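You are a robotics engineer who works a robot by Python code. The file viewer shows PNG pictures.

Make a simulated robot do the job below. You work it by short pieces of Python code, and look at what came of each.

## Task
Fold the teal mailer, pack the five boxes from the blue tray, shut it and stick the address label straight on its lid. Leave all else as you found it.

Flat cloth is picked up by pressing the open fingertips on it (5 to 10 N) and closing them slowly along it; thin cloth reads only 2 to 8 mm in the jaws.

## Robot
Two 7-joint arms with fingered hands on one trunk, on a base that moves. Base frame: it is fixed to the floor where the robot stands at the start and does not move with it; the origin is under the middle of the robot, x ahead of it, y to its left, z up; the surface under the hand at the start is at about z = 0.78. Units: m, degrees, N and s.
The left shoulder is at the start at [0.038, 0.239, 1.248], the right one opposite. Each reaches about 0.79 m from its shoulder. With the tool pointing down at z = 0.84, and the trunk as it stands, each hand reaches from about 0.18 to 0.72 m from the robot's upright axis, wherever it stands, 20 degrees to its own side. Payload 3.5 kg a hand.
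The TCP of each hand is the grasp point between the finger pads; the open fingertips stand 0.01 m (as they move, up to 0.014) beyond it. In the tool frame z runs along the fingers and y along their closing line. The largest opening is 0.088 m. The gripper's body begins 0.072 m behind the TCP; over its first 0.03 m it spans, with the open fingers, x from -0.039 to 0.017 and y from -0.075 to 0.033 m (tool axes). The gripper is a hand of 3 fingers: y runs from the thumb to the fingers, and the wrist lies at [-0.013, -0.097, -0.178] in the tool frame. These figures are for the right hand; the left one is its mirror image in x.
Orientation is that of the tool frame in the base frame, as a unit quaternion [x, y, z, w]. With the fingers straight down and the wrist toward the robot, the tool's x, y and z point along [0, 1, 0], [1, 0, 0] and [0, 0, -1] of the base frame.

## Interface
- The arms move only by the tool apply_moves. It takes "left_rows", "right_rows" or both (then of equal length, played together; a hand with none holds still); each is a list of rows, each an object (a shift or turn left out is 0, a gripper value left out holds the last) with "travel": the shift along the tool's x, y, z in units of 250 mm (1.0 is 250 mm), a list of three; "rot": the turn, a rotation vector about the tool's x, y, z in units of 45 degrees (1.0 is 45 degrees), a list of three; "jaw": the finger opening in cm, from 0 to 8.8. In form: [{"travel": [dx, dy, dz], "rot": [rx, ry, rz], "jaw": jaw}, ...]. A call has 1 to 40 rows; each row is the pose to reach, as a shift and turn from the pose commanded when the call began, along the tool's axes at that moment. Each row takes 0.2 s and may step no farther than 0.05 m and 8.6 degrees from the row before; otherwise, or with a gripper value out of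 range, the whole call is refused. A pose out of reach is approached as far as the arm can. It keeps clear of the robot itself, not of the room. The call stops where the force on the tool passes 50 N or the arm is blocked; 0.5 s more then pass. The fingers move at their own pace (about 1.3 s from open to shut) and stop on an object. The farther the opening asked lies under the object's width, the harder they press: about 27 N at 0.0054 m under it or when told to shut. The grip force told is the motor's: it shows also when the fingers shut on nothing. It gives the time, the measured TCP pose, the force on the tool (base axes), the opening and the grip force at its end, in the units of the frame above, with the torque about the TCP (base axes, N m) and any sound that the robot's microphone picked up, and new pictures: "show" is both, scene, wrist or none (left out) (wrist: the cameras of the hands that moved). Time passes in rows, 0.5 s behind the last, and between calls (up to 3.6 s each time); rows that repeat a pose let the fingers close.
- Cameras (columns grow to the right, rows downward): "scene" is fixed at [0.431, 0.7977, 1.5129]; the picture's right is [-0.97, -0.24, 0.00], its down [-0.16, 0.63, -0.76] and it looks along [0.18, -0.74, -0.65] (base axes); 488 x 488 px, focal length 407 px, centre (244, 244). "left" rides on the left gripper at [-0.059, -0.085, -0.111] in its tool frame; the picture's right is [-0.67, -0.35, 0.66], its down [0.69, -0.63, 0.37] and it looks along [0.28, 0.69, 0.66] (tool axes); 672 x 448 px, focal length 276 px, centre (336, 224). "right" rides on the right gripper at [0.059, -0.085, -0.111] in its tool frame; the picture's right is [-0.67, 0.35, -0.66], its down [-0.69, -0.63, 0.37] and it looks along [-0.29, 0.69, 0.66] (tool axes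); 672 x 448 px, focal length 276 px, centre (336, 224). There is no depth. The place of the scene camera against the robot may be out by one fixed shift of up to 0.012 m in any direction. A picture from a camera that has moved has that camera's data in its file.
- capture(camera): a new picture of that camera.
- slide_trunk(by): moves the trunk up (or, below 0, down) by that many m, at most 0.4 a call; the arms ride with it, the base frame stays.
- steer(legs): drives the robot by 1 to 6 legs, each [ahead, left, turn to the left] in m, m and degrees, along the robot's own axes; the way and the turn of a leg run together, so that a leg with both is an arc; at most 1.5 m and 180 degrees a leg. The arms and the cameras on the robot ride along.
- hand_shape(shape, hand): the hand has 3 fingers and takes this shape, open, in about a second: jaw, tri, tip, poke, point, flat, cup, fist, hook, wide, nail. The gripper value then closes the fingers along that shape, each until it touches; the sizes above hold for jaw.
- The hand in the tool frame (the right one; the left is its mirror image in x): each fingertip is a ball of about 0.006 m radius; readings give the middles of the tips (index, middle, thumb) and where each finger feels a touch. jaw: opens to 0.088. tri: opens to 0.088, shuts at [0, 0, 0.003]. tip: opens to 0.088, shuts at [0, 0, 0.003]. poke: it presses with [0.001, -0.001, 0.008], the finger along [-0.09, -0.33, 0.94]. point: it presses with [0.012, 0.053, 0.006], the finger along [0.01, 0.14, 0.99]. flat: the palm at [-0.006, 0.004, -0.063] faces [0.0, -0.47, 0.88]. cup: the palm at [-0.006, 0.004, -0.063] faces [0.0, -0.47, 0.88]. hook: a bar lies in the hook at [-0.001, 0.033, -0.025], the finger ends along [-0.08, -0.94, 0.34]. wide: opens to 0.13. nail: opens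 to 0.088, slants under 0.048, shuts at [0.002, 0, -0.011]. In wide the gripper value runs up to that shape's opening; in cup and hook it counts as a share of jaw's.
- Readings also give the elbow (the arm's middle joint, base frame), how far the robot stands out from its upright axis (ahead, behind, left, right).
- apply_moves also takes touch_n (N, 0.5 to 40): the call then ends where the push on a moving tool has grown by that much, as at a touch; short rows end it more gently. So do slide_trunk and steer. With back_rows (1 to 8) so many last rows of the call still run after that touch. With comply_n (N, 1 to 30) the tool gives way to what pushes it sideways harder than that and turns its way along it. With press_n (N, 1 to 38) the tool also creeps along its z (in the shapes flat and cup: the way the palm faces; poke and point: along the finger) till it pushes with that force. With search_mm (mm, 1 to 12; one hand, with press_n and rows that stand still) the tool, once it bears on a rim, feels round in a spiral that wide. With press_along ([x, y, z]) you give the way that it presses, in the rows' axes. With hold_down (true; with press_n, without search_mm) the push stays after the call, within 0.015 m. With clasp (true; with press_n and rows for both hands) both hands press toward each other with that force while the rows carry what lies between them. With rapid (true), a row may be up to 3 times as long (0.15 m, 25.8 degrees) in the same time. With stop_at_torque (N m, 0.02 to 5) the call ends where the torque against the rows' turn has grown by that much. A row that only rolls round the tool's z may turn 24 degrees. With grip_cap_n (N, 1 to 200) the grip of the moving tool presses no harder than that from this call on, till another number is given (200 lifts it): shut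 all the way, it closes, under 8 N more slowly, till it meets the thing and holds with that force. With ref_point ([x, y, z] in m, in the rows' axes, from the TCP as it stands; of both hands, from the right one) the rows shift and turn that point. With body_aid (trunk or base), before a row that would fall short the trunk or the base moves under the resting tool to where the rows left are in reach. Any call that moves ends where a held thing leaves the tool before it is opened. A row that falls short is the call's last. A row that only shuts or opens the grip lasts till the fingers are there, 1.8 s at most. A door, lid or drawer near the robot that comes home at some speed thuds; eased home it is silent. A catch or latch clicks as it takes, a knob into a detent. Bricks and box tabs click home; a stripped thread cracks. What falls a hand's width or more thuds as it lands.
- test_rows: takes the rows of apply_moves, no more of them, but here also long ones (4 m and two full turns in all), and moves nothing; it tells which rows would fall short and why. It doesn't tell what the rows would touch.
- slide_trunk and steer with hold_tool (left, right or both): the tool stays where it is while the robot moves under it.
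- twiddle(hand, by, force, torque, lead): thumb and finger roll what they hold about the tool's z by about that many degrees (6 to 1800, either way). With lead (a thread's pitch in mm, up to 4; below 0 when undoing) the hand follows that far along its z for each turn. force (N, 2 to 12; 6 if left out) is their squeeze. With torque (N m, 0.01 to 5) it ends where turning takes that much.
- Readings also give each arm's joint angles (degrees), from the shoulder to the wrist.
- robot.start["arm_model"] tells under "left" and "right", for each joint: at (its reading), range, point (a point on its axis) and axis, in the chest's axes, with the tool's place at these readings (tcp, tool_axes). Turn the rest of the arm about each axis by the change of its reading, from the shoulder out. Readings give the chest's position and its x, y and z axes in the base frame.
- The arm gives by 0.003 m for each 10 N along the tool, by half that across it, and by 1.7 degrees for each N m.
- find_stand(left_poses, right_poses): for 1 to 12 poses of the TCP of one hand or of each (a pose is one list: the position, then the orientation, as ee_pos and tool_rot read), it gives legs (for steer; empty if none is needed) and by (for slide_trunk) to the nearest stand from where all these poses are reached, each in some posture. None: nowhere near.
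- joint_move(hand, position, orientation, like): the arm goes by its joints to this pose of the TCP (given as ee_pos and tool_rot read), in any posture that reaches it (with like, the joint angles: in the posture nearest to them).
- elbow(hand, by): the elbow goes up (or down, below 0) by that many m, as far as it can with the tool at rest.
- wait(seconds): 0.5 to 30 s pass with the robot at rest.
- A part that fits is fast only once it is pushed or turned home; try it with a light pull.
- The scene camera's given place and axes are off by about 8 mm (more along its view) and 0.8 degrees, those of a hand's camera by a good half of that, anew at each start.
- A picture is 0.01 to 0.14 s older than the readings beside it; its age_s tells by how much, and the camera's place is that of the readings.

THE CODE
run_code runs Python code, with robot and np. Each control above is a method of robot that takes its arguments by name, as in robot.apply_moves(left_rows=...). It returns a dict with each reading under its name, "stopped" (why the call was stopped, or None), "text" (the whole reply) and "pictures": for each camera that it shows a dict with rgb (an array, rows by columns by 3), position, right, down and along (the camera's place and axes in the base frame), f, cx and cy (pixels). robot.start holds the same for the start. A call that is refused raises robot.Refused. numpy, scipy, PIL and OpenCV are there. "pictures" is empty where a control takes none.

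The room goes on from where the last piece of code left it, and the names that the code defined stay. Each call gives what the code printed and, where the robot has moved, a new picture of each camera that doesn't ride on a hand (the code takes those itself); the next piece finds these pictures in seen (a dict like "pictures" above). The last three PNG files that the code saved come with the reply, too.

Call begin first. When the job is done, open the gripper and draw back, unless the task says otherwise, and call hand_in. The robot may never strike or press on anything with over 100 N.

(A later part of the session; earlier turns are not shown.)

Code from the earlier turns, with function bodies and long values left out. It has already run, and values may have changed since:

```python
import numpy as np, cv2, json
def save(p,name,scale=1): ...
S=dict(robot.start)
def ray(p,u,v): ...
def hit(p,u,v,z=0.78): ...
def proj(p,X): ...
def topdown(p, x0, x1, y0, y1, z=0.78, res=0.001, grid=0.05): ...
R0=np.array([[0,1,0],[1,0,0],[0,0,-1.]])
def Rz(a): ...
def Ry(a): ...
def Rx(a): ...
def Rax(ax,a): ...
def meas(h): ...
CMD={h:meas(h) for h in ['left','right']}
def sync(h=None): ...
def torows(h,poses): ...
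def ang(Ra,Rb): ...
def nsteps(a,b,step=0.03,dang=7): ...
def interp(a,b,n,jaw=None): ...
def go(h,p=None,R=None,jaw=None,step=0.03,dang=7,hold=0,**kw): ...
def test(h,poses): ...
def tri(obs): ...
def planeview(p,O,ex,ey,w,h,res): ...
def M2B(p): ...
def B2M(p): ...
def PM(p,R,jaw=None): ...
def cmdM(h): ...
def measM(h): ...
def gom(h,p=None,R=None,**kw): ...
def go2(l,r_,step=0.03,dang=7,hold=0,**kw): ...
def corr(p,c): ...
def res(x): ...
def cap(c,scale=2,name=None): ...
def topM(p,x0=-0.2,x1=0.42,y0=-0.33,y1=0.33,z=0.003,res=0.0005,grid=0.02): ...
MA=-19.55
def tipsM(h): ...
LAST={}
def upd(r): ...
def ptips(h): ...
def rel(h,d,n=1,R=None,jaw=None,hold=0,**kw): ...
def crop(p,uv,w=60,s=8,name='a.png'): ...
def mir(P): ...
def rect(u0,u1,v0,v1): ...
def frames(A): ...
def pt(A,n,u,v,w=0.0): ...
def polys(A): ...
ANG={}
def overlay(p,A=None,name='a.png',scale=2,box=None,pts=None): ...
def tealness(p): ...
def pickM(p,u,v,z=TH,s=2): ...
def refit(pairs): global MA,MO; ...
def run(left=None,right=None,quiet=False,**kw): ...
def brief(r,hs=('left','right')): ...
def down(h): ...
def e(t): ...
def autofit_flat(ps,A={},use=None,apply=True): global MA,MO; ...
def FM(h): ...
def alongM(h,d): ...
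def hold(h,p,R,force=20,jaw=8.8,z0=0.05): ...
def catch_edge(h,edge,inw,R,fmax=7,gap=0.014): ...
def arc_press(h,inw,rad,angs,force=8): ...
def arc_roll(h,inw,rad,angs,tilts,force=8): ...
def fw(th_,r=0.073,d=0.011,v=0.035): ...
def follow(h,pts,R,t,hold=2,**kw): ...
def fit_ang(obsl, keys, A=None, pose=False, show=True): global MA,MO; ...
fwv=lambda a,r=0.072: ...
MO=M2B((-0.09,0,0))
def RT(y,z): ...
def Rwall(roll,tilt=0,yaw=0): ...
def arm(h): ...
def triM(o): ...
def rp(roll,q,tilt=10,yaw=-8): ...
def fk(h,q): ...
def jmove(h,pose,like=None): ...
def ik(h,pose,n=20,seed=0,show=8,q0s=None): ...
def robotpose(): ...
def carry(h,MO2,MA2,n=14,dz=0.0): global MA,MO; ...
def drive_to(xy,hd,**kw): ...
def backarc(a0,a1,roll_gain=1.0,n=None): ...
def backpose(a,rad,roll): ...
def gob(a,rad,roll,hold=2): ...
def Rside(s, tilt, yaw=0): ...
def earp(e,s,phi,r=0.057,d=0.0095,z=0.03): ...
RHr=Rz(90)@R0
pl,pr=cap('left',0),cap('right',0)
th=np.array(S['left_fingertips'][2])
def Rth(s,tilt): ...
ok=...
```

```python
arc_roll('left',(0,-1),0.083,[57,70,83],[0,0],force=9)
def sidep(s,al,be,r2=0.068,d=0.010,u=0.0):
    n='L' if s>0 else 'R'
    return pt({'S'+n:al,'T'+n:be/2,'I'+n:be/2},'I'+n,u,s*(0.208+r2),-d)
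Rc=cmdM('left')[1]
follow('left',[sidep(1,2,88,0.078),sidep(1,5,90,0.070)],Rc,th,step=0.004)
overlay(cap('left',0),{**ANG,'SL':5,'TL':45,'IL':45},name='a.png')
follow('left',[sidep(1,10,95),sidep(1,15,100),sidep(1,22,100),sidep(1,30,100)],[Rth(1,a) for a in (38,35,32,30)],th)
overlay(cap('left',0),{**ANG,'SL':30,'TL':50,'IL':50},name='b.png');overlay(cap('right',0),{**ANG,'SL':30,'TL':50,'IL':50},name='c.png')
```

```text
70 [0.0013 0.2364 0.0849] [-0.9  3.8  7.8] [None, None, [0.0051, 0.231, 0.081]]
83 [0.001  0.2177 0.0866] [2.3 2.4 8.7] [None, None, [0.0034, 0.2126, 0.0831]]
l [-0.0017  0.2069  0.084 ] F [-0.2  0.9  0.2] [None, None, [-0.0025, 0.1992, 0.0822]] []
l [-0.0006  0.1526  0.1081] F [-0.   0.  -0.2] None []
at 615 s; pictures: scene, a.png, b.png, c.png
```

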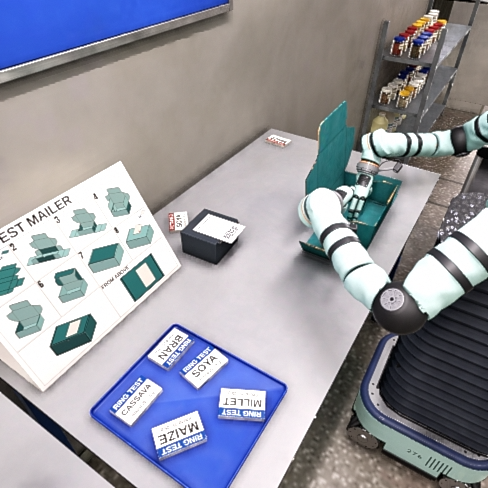

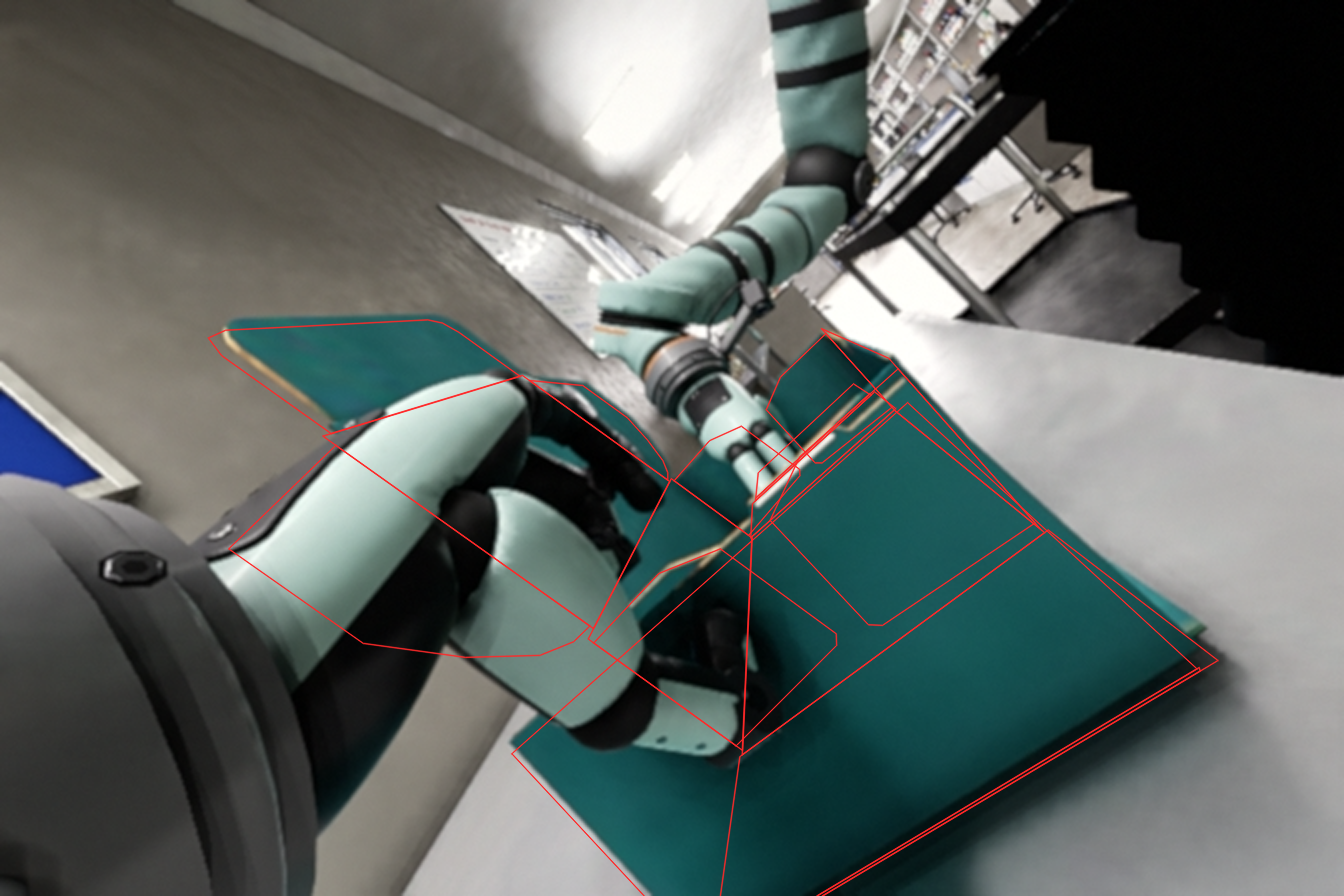

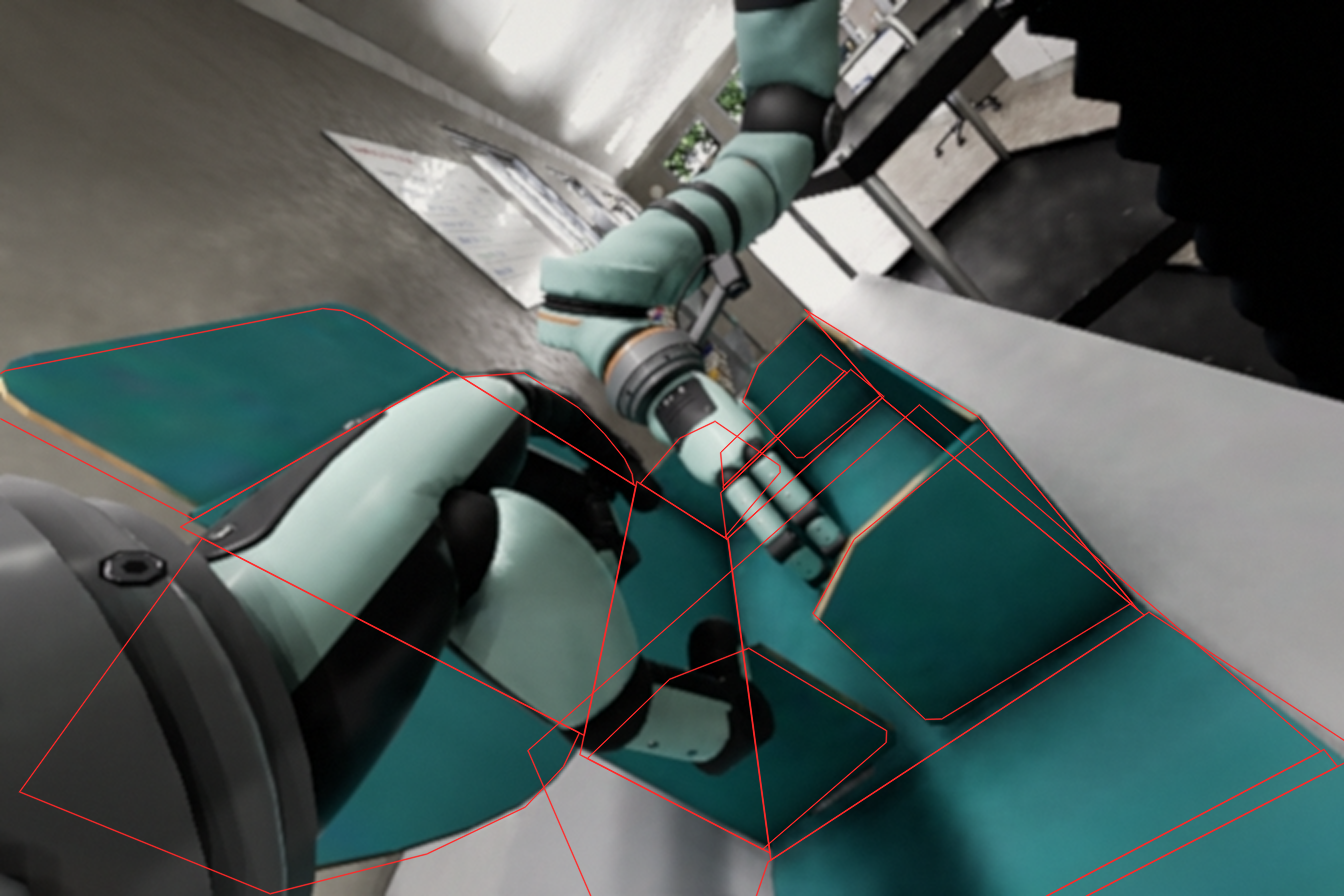

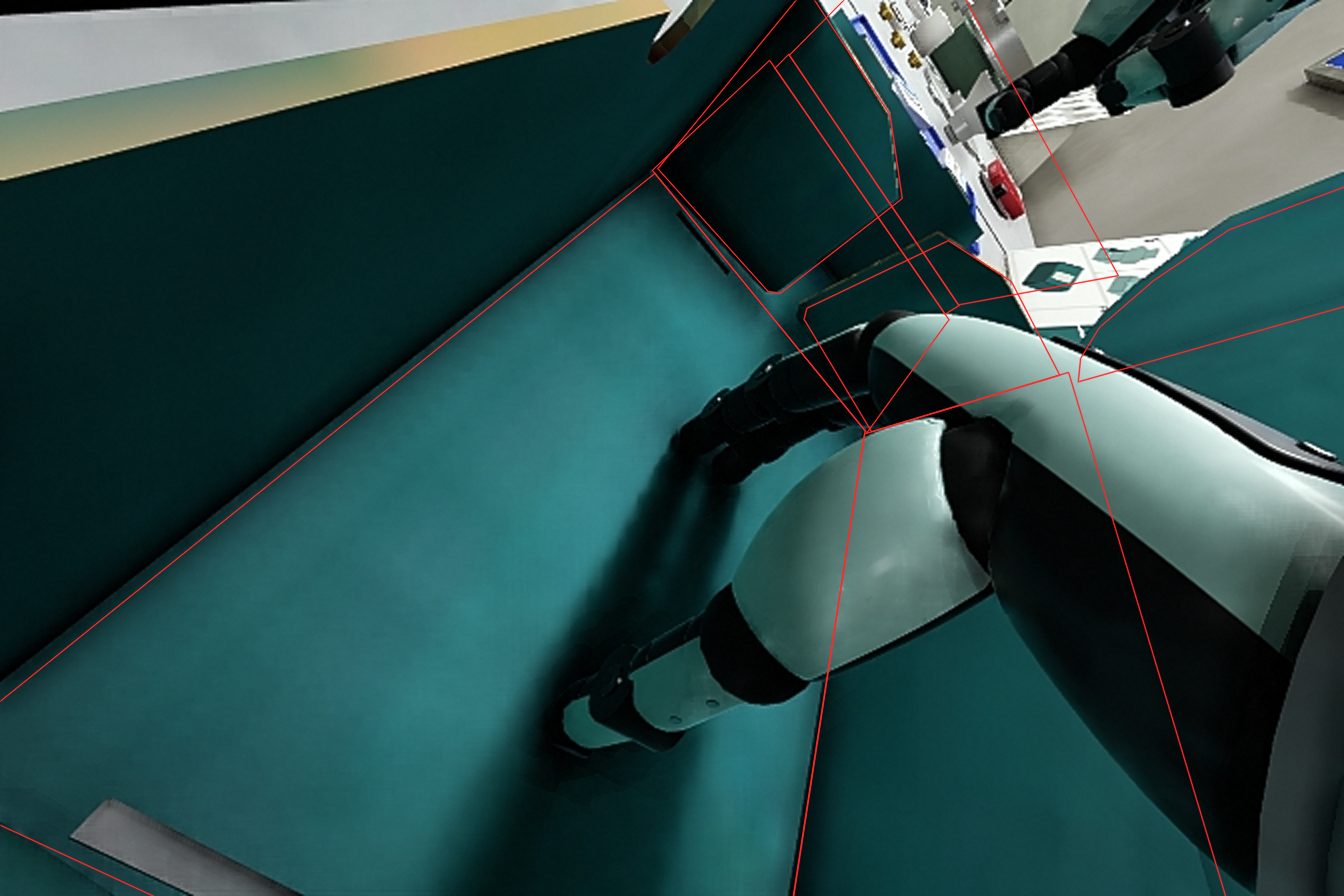

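```python
r=gom('left',(0,0.20,0.16),Rth(1,15),quiet=True)
r=upd(robot.hand_shape(shape='jaw',hand='left'))
r=gom('left',(0.0,0.275,0.13),Rth(1,15),jaw=4.0,hold=2)
pl=cap('left',0); overlay(pl,{**ANG,'TL':27,'IL':27},name='a.png')
```

```text
t=618.3 | L pM=[0.0, 0.2748, 0.13] FM=[0.1, 0.2, -0.2] w=0.0355 g=0.1 right_still pressing with: 26
at 618 s; pictures: scene, a.png
```

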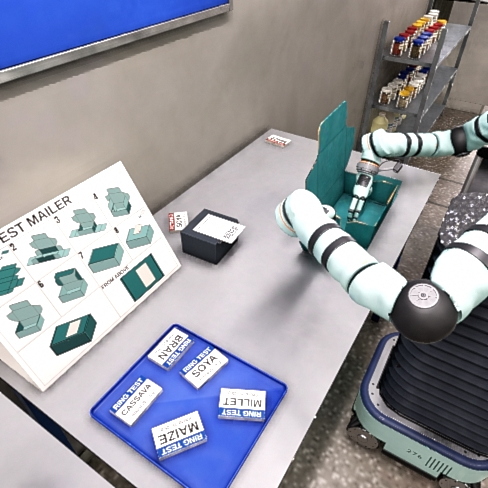

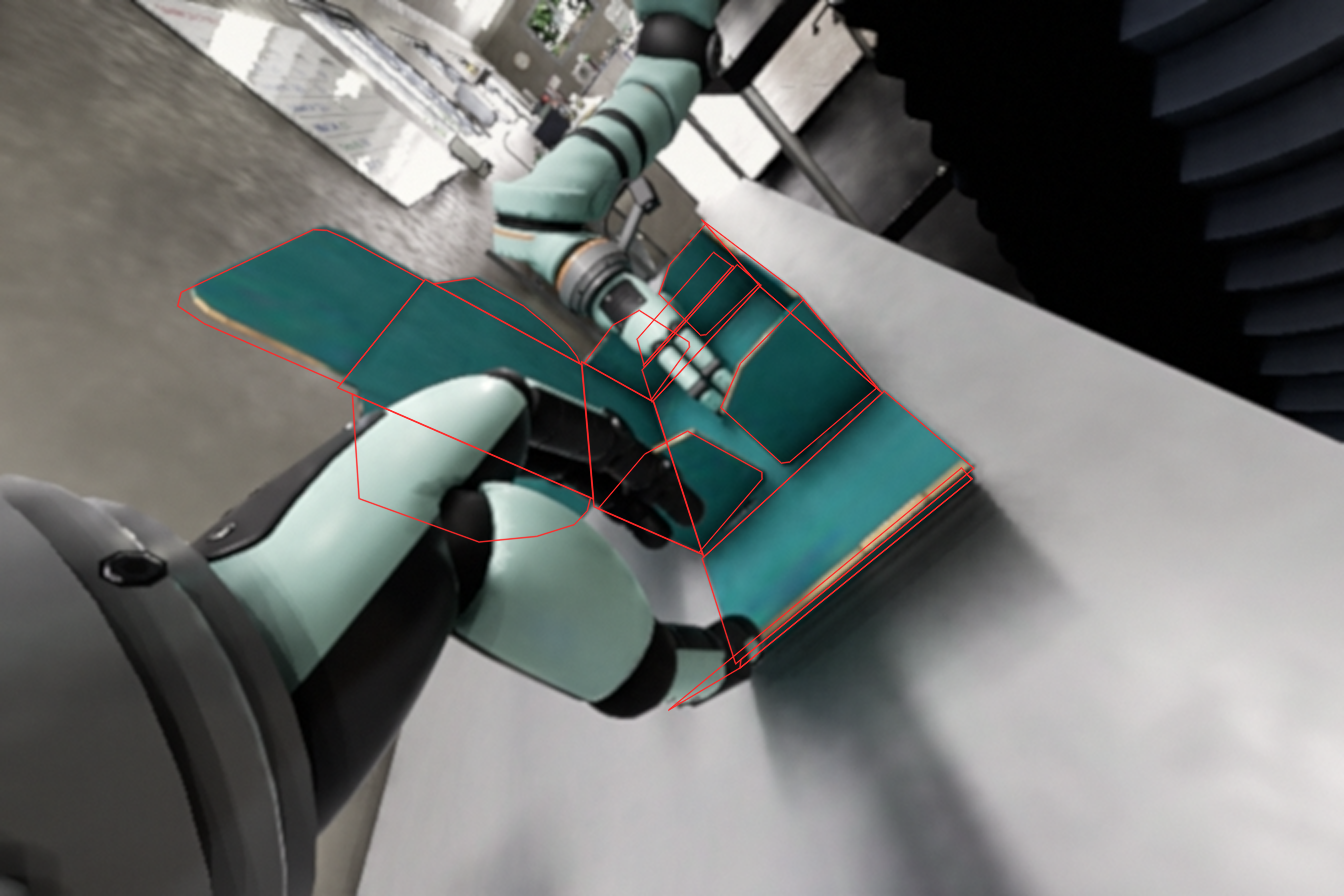

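```python
Z=np.zeros(3)
G=sidep(1,0,55,0.058,0.0015); Rg=Rth(1,32); print(G)
r=gom('left',G-0.045*Rg[:,2],Rg,jaw=3.5,step=0.015,hold=1)
r=gom('left',G,Rg,step=0.008,hold=1); ptips('left')
r=gom('left',jaw=0.0,hold=3,grip_cap_n=15); ptips('left')
def chain(s,h,steps,r2=0.058):
    return follow(h,[sidep(s,a,b,r2,0.0015) for a,b,_ in steps],[Rth(s,t_) for _,_,t_ in steps],Z,step=0.006)
chain(1,'left',[(10,55,26),(20,55,19),(30,54,12)])
chain(1,'left',[(40,52,6),(50,50,0),(60,48,-6)])
overlay(cap('left',0),{**ANG,'SL':60,'TL':24,'IL':24},name='a.png');overlay(cap('right',0),{**ANG,'SL':60,'TL':24,'IL':24},name='b.png')
```

```text
[0.         0.24164874 0.05311357]
t=619.4 | L pM=[-0.0001, 0.2654, 0.0908] FM=[-0.6, -0.6, -0.8] w=0.0340 g=0.0 right_still pressing with: 26
t=621.0 | L pM=[-0.0002, 0.2412, 0.0517] FM=[0.2, -0.0, 0.5] w=0.0340 g=0.2 right_still pressing with: 26
left tips [[-0.0053, 0.2186, 0.0611], [0.0086, 0.2186, 0.0612], [0.0003, 0.2599, 0.0362]] touch None
t=623.1 | L pM=[-0.0002, 0.241, 0.0518] FM=[-0.1, -0.2, -0.0] w=0.0002 g=14.1 right_still pressing with: 26
left tips [[-0.0042, 0.2388, 0.0496], [0.0086, 0.2381, 0.0517], [-0.0004, 0.2476, 0.0452]] touch [[-0.0043, 0.2413, 0.048], [0.0087, 0.2412, 0.0496], [0.0007, 0.2435, 0.0472]]
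l [-0.0013  0.2011  0.1087] F [ 0.5 -1.1 -2.5] [[-0.0052, 0.203, 0.1052], [0.0075, 0.2029, 0.1063], [-0.0011, 0.2054, 0.1056]] []
l [0.0003 0.144  0.1391] F [ 1.   1.  -1.6] [[-0.0036, 0.1455, 0.1363], [0.0097, 0.1454, 0.1371], [0.0, 0.1487, 0.1362]] []
at 629 s; pictures: scene, a.png, b.png
```

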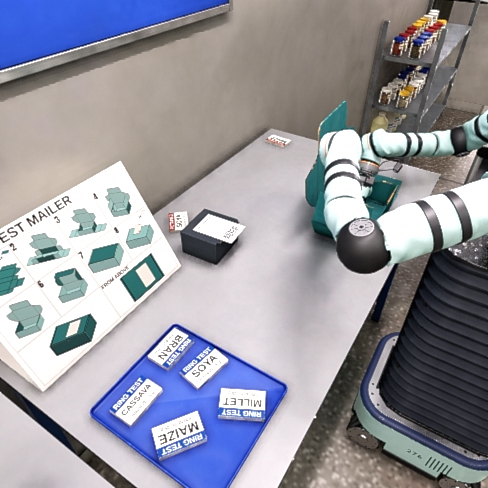

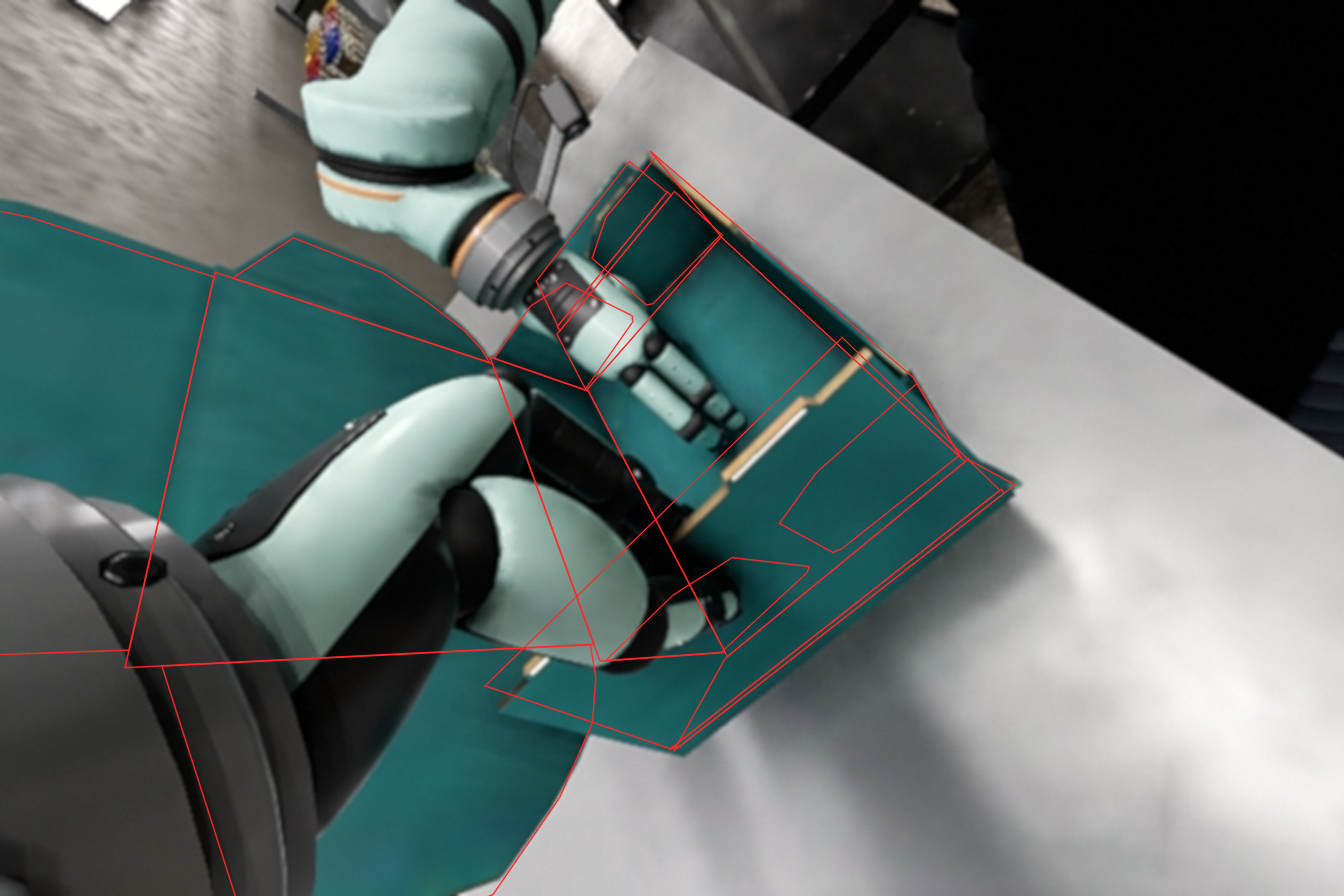

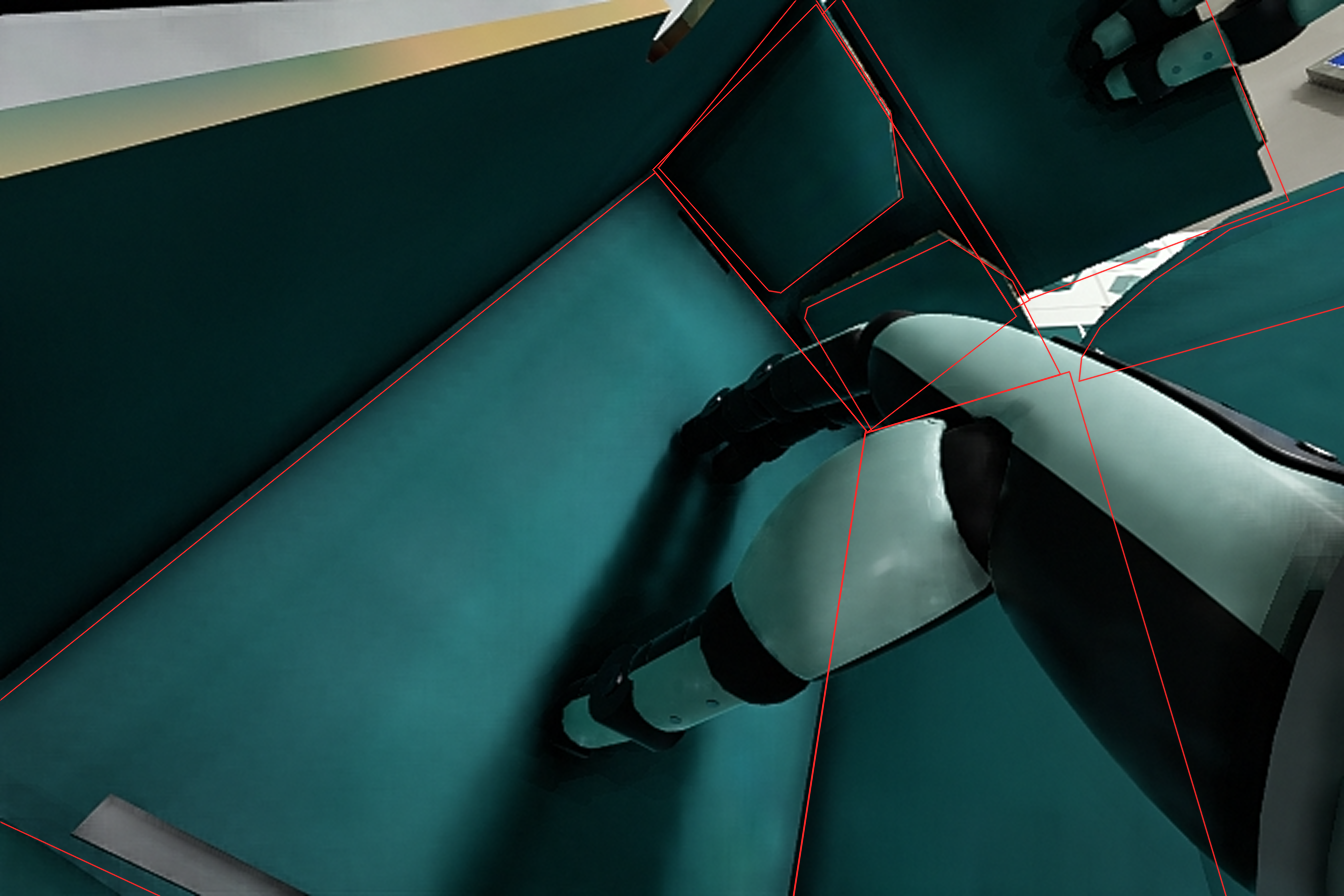

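```python
chain(1,'left',[(70,50,-12),(80,52,-18)],0.056)
chain(1,'left',[(86,54,-21)],0.056)
chain(1,'left',[(90,56,-23)],0.056); arm('left')
overlay(cap('left',0),{**ANG,'SL':90,'TL':28,'IL':28},name='a.png');overlay(cap('right',0),{**ANG,'SL':90,'TL':28,'IL':28},name='b.png')
```

```text
l [0.0014 0.0942 0.1358] F [2.1 2.4 3.5] [[-0.0046, 0.0859, 0.1489], [0.0091, 0.0962, 0.1356], [0.0015, 0.1006, 0.1338]] []
l [0.0003 0.0778 0.1342] F [3.4 2.3 5.6] [[-0.0067, 0.0675, 0.1464], [0.0087, 0.0798, 0.1336], [0.0005, 0.0858, 0.1332]] []
l [-0.0005  0.067   0.1278] F [3.9 2.  7.5] [[-0.0081, 0.0553, 0.14], [0.0095, 0.0692, 0.1285], [-0.0006, 0.0761, 0.127]] []
left joints [75.7, 36.0, -67.9, 103.7, 106.9, -94.2, 19.4] elbow [-0.062  0.362  0.328] wrist [0.012 0.083 0.33 ]
at 634 s; pictures: scene, a.png, b.png
```

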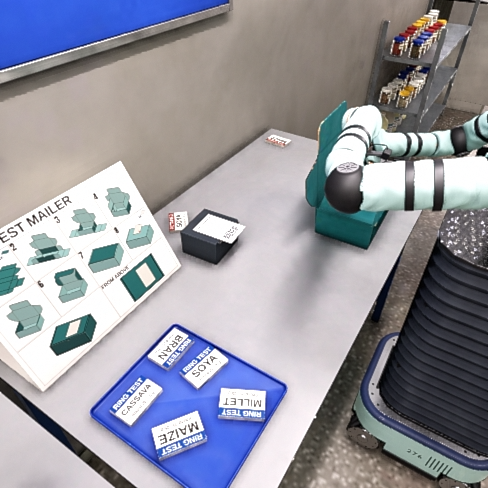

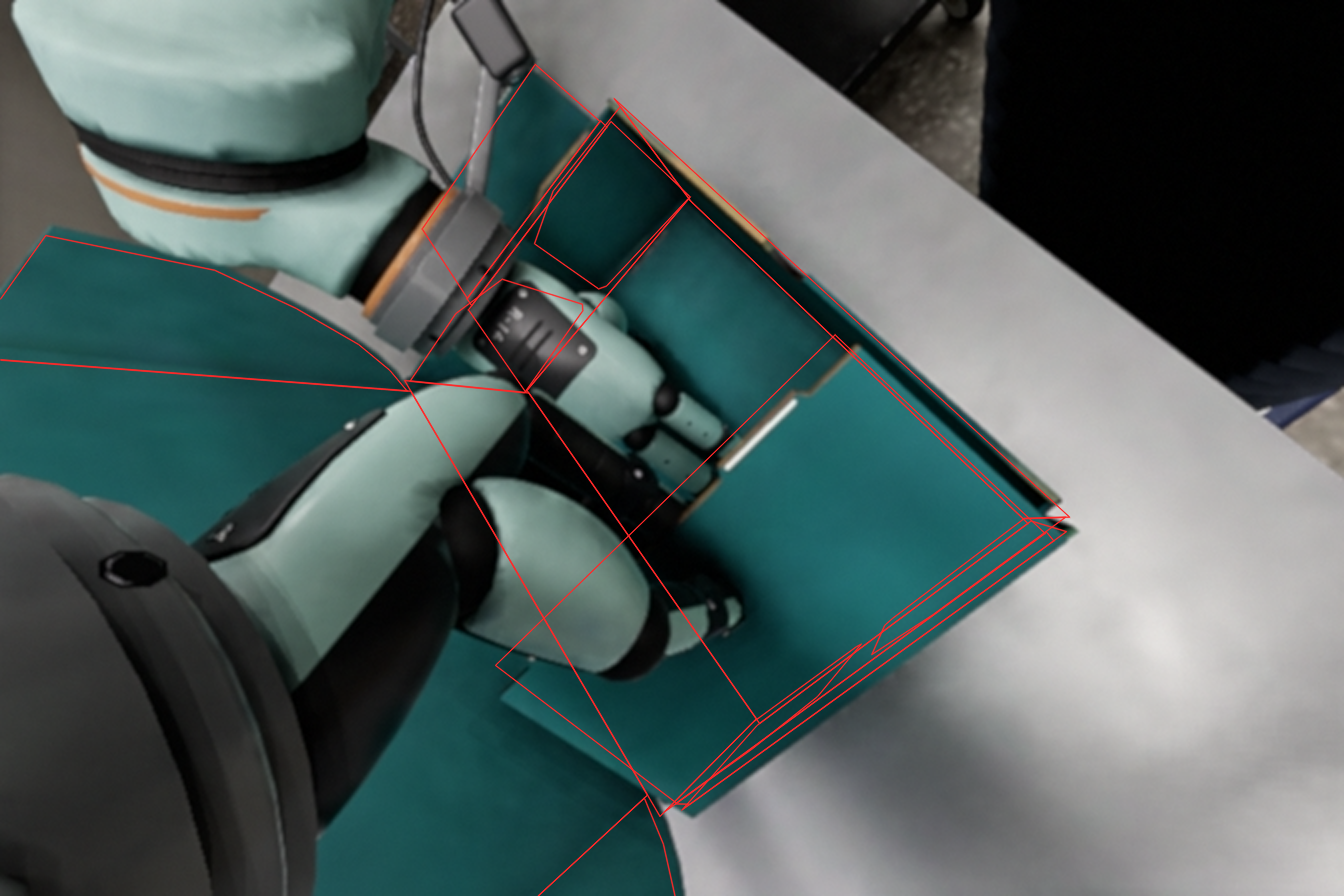

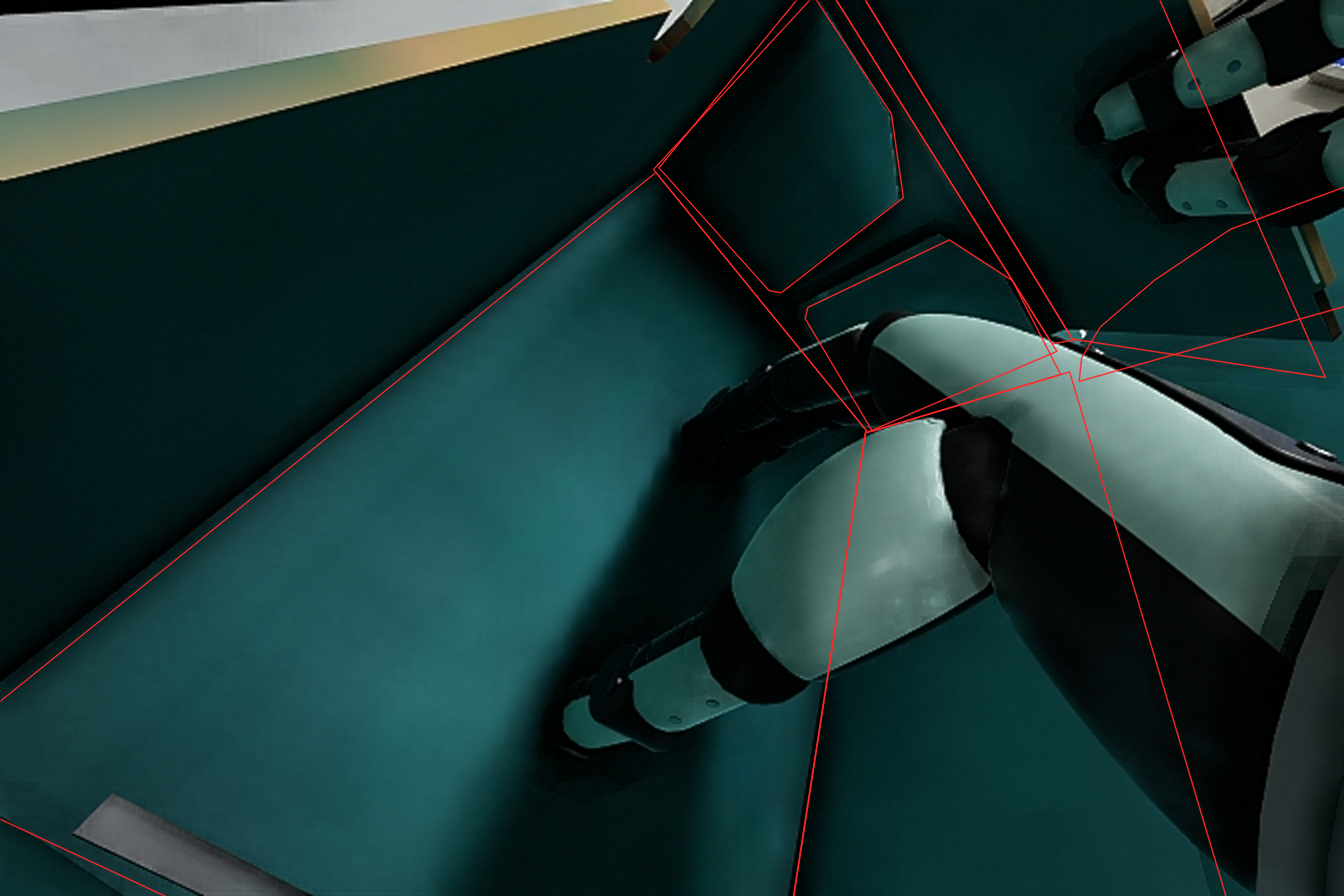

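```python
chain(1,'left',[(84,52,-22),(74,50,-19),(64,48,-14)],0.057)
r=gom('left',jaw=4.5,hold=4)
c,Rc=cmdM('left'); r=gom('left',c-0.055*Rc[:,2],hold=1,step=0.015)
r=gom('left',(-0.01,0.22,0.20),Rth(1,10),hold=2)
pl=cap('left',0); pr=cap('right',0)
overlay(pl,{**ANG,'SL':60,'TL':24,'IL':24},name='a.png');overlay(pr,{**ANG,'SL':60,'TL':24,'IL':24},name='b.png')
```

```text
l [-0.0004  0.1342  0.1387] F [ 0.6  0.  -0.6] [[-0.0041, 0.1366, 0.1367], [0.0081, 0.1373, 0.1373], [-0.0015, 0.1389, 0.1367]] []
t=639.1 | L pM=[-0.0015, 0.1335, 0.1379] FM=[0.1, 0.0, -0.2] w=0.0439 g=0.0 right_still pressing with: 26
t=640.4 | L pM=[-0.0005, 0.1207, 0.1914] FM=[0.1, -0.2, -0.8] w=0.0439 g=0.1 right_still pressing with: 26
t=641.8 | L pM=[-0.0091, 0.2198, 0.1997] FM=[-0.8, 0.5, 0.5] w=0.0439 g=0.0 right_still pressing with: 26
at 642 s; pictures: scene, a.png, b.png
```

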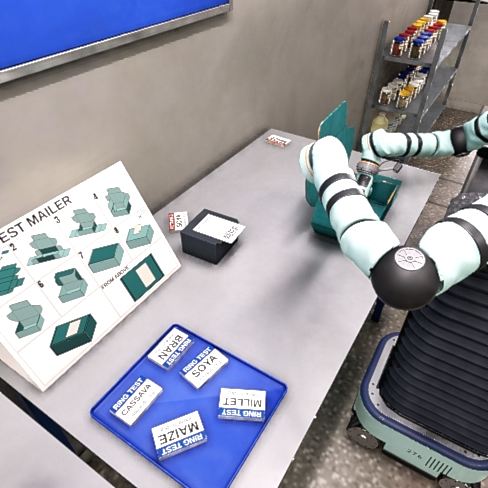

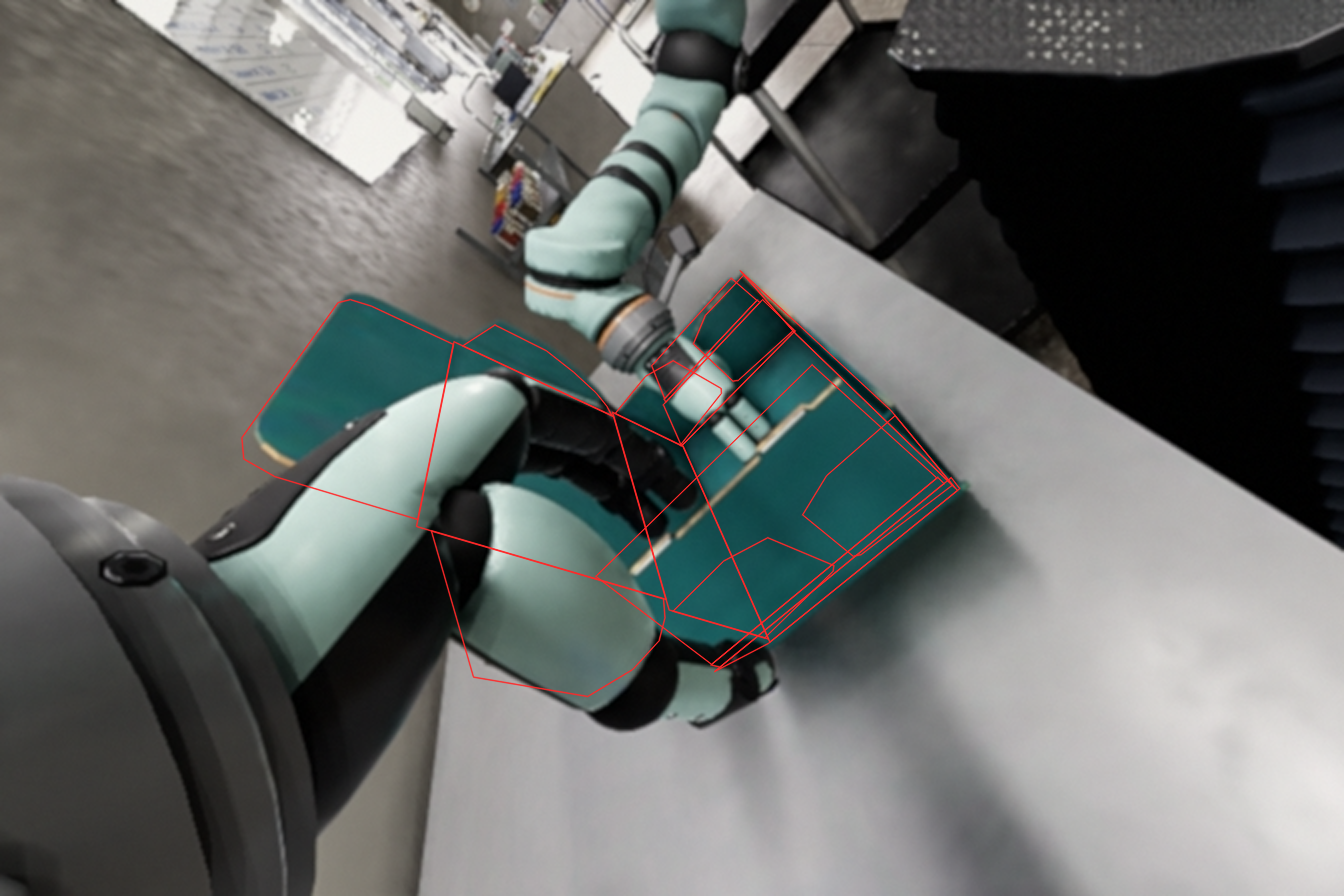

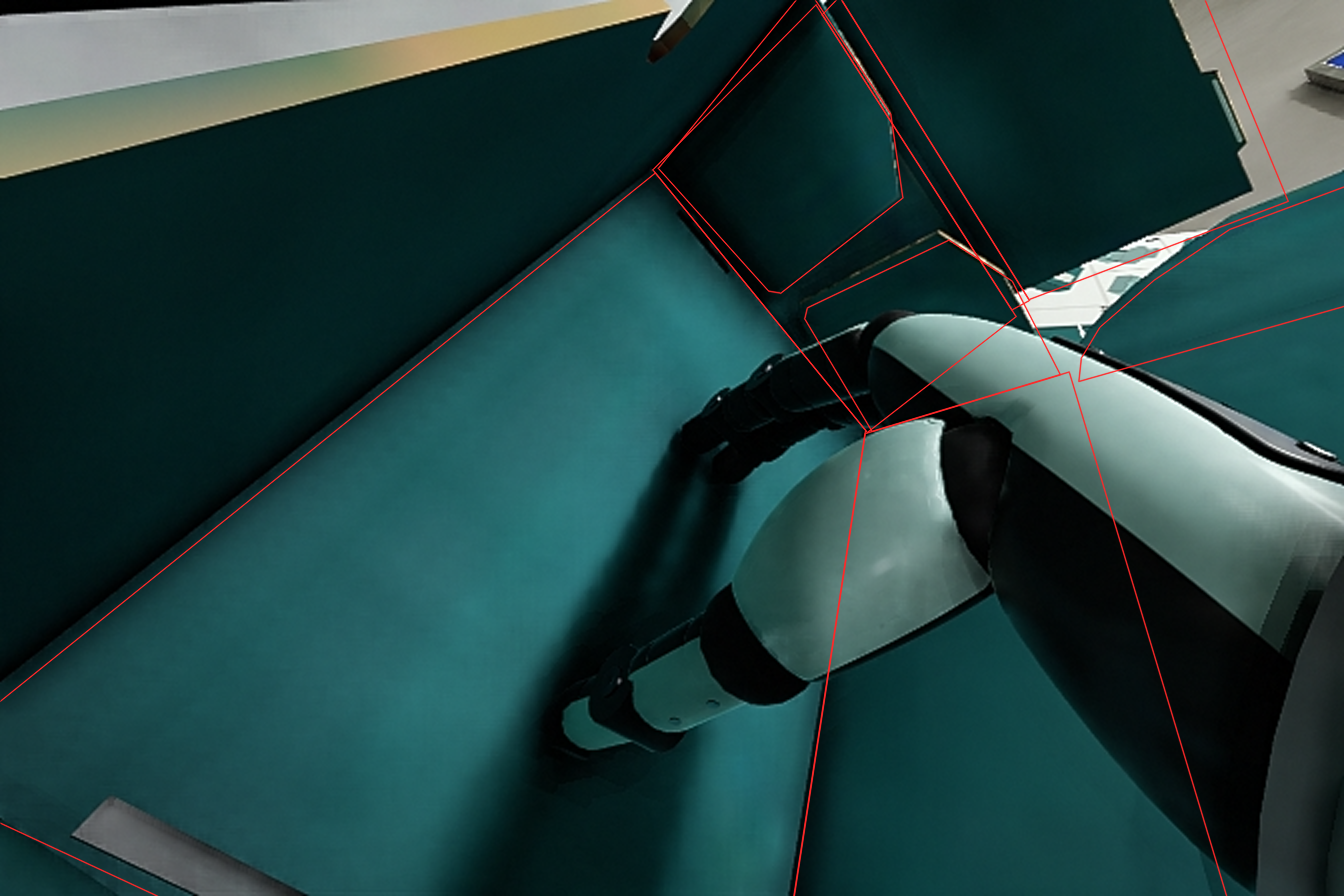

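```python
def outp(s,al,r1,d=0.0095):
    n='L' if s>0 else 'R'; return pt({'S'+n:al},'S'+n,0,s*(0.1175+r1),-d)
def two(s,f,t_):
    # hand pose with the fingertips at f and the thumb tip at t_
    d=(f-t_); D=np.linalg.norm(d); tilt=np.degrees(np.arctan2(d[2],-s*d[1])); R=Rth(s,tilt)
    return (f+t_)/2-R[:,2]*0.002+R[:,0]*(-0.002*s),R,(D-0.012)*100,tilt
def fing(s,f,tilt,jaw=8.8):
    R=Rth(s,tilt); return f-R@np.array([0.002*s,jaw/200+0.006,0.003]),R,jaw,tilt
def play(h,ws,step=0.007,hold=2,**kw):
    L=[];a=CMD[h]
    for w in ws:
        b=PM(w[0],w[1]); L+=interp(a,b,nsteps(a,b,step,5),w[2]); a=b
    r=run(**{h:L+[L[-1]]*hold},quiet=True,**kw)
    tc=LAST.get(h+'_touch'); p,Rm=measM(h); T=tipsM(h)
    print(h[0],'f',np.round(T[:2].mean(0),4),'th',np.round(T[2],4),'w',S[h+'_width'],'g',S[h+'_gripper_force'],'F',np.round(FM(h),1),None if not tc else [None if x is None else np.round(p+Rm@np.array(x),4).tolist() for x in tc],[l for l in r['text'].split('\n') if 'sound' in l or 'hear' in l or 'short' in l or 'click' in l])
    return r
WA=[fing(1,sidep(1,al,g-al,0.057,0.0105),32) for al,g in ((60,105),(62,120),(64,135),(66,150),(68,163))]
WB=[two(1,sidep(1,al,g-al,0.055,0.0105),outp(1,al,0.064)) for al,g in ((68,163),(75,166),(82,168),(89,171))]
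for w in WA+WB: print(np.round(w[0],4),round(w[2],1),round(w[3],1))
W0=fing(1,sidep(1,59,28,0.06,0.012),32)
test('left',[PM(w[0],w[1]) for w in [W0]+WA+WB])
```

```text
[-0.002   0.1994  0.1161] 8.8 32
[-0.002   0.1809  0.1144] 8.8 32
[-0.002   0.1638  0.1088] 8.8 32
[-0.002   0.1488  0.0996] 8.8 32
[-0.002   0.1379  0.0895] 8.8 32
[-0.002   0.1245  0.0872] 6.5 44.8
[-0.002   0.1151  0.0893] 6.6 40.8
[-0.002   0.1057  0.0906] 6.7 37.4
[-0.002   0.0959  0.0904] 6.8 33.4
every row is in reach
left fingertips at the last pose, as now bent (base frame): [[0.343, -0.167, 0.886], [0.356, -0.171, 0.885], [0.363, -0.122, 0.854]]
at 642 s; pictures: scene
```

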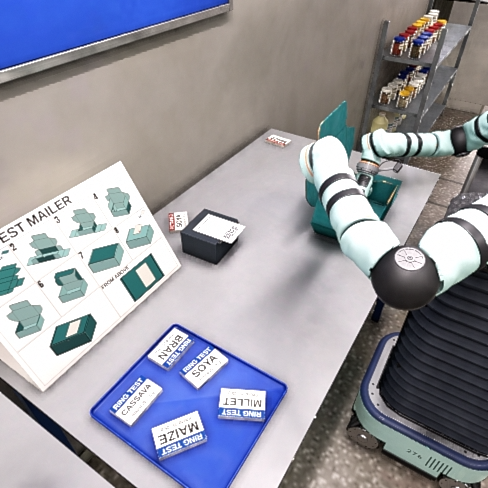

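```python
WA=[fing(1,sidep(1,al,g-al,0.057,0.0105),t_,6.7) for al,g,t_ in ((60,105,32),(62,120,34),(64,135,37),(66,150,41))]
WB=[w[:2]+(6.7,w[3]) for w in WB]
W0=fing(1,sidep(1,59,25,0.06,0.012),32,6.7)
r=gom('left',W0[0]+[0,0.02,0.04],W0[1],jaw=6.7,hold=2,grip_cap_n=20,quiet=True)
play('left',[W0],step=0.012)
play('left',WA)
play('left',WB[:2])
overlay(cap('left',0),{**ANG,'SL':75,'TL':45,'IL':46},name='a.png')
play('left',WB[2:])
overlay(cap('left',0),{**ANG,'SL':89,'TL':41,'IL':41},name='b.png');overlay(cap('right',0),{**ANG,'SL':89,'TL':41,'IL':41},name='c.png')
```

```text
l f [-0.0012  0.1801  0.1387] th [-0.0023  0.2485  0.098 ] w 0.064 g 0.1 F [ 0.2  0.2 -0.2] None []
l f [0.0009 0.1053 0.1257] th [-0.0011  0.1663  0.0742] w 0.0645 g 0.0 F [0.  0.5 0.4] [None, [0.0061, 0.1, 0.121], None] []
l f [0.0004 0.0848 0.1106] th [-0.0011  0.1455  0.0603] w 0.0642 g 0.0 F [0.1 0.7 0.7] [None, [0.0077, 0.0794, 0.1073], None] []
l f [-0.0003  0.0619  0.1107] th [-0.0021  0.1297  0.0683] w 0.0648 g 0.1 F [0.3 0.8 0.2] [None, [0.0069, 0.0582, 0.1051], None] []
at 651 s; pictures: scene, a.png, b.png, c.png
```

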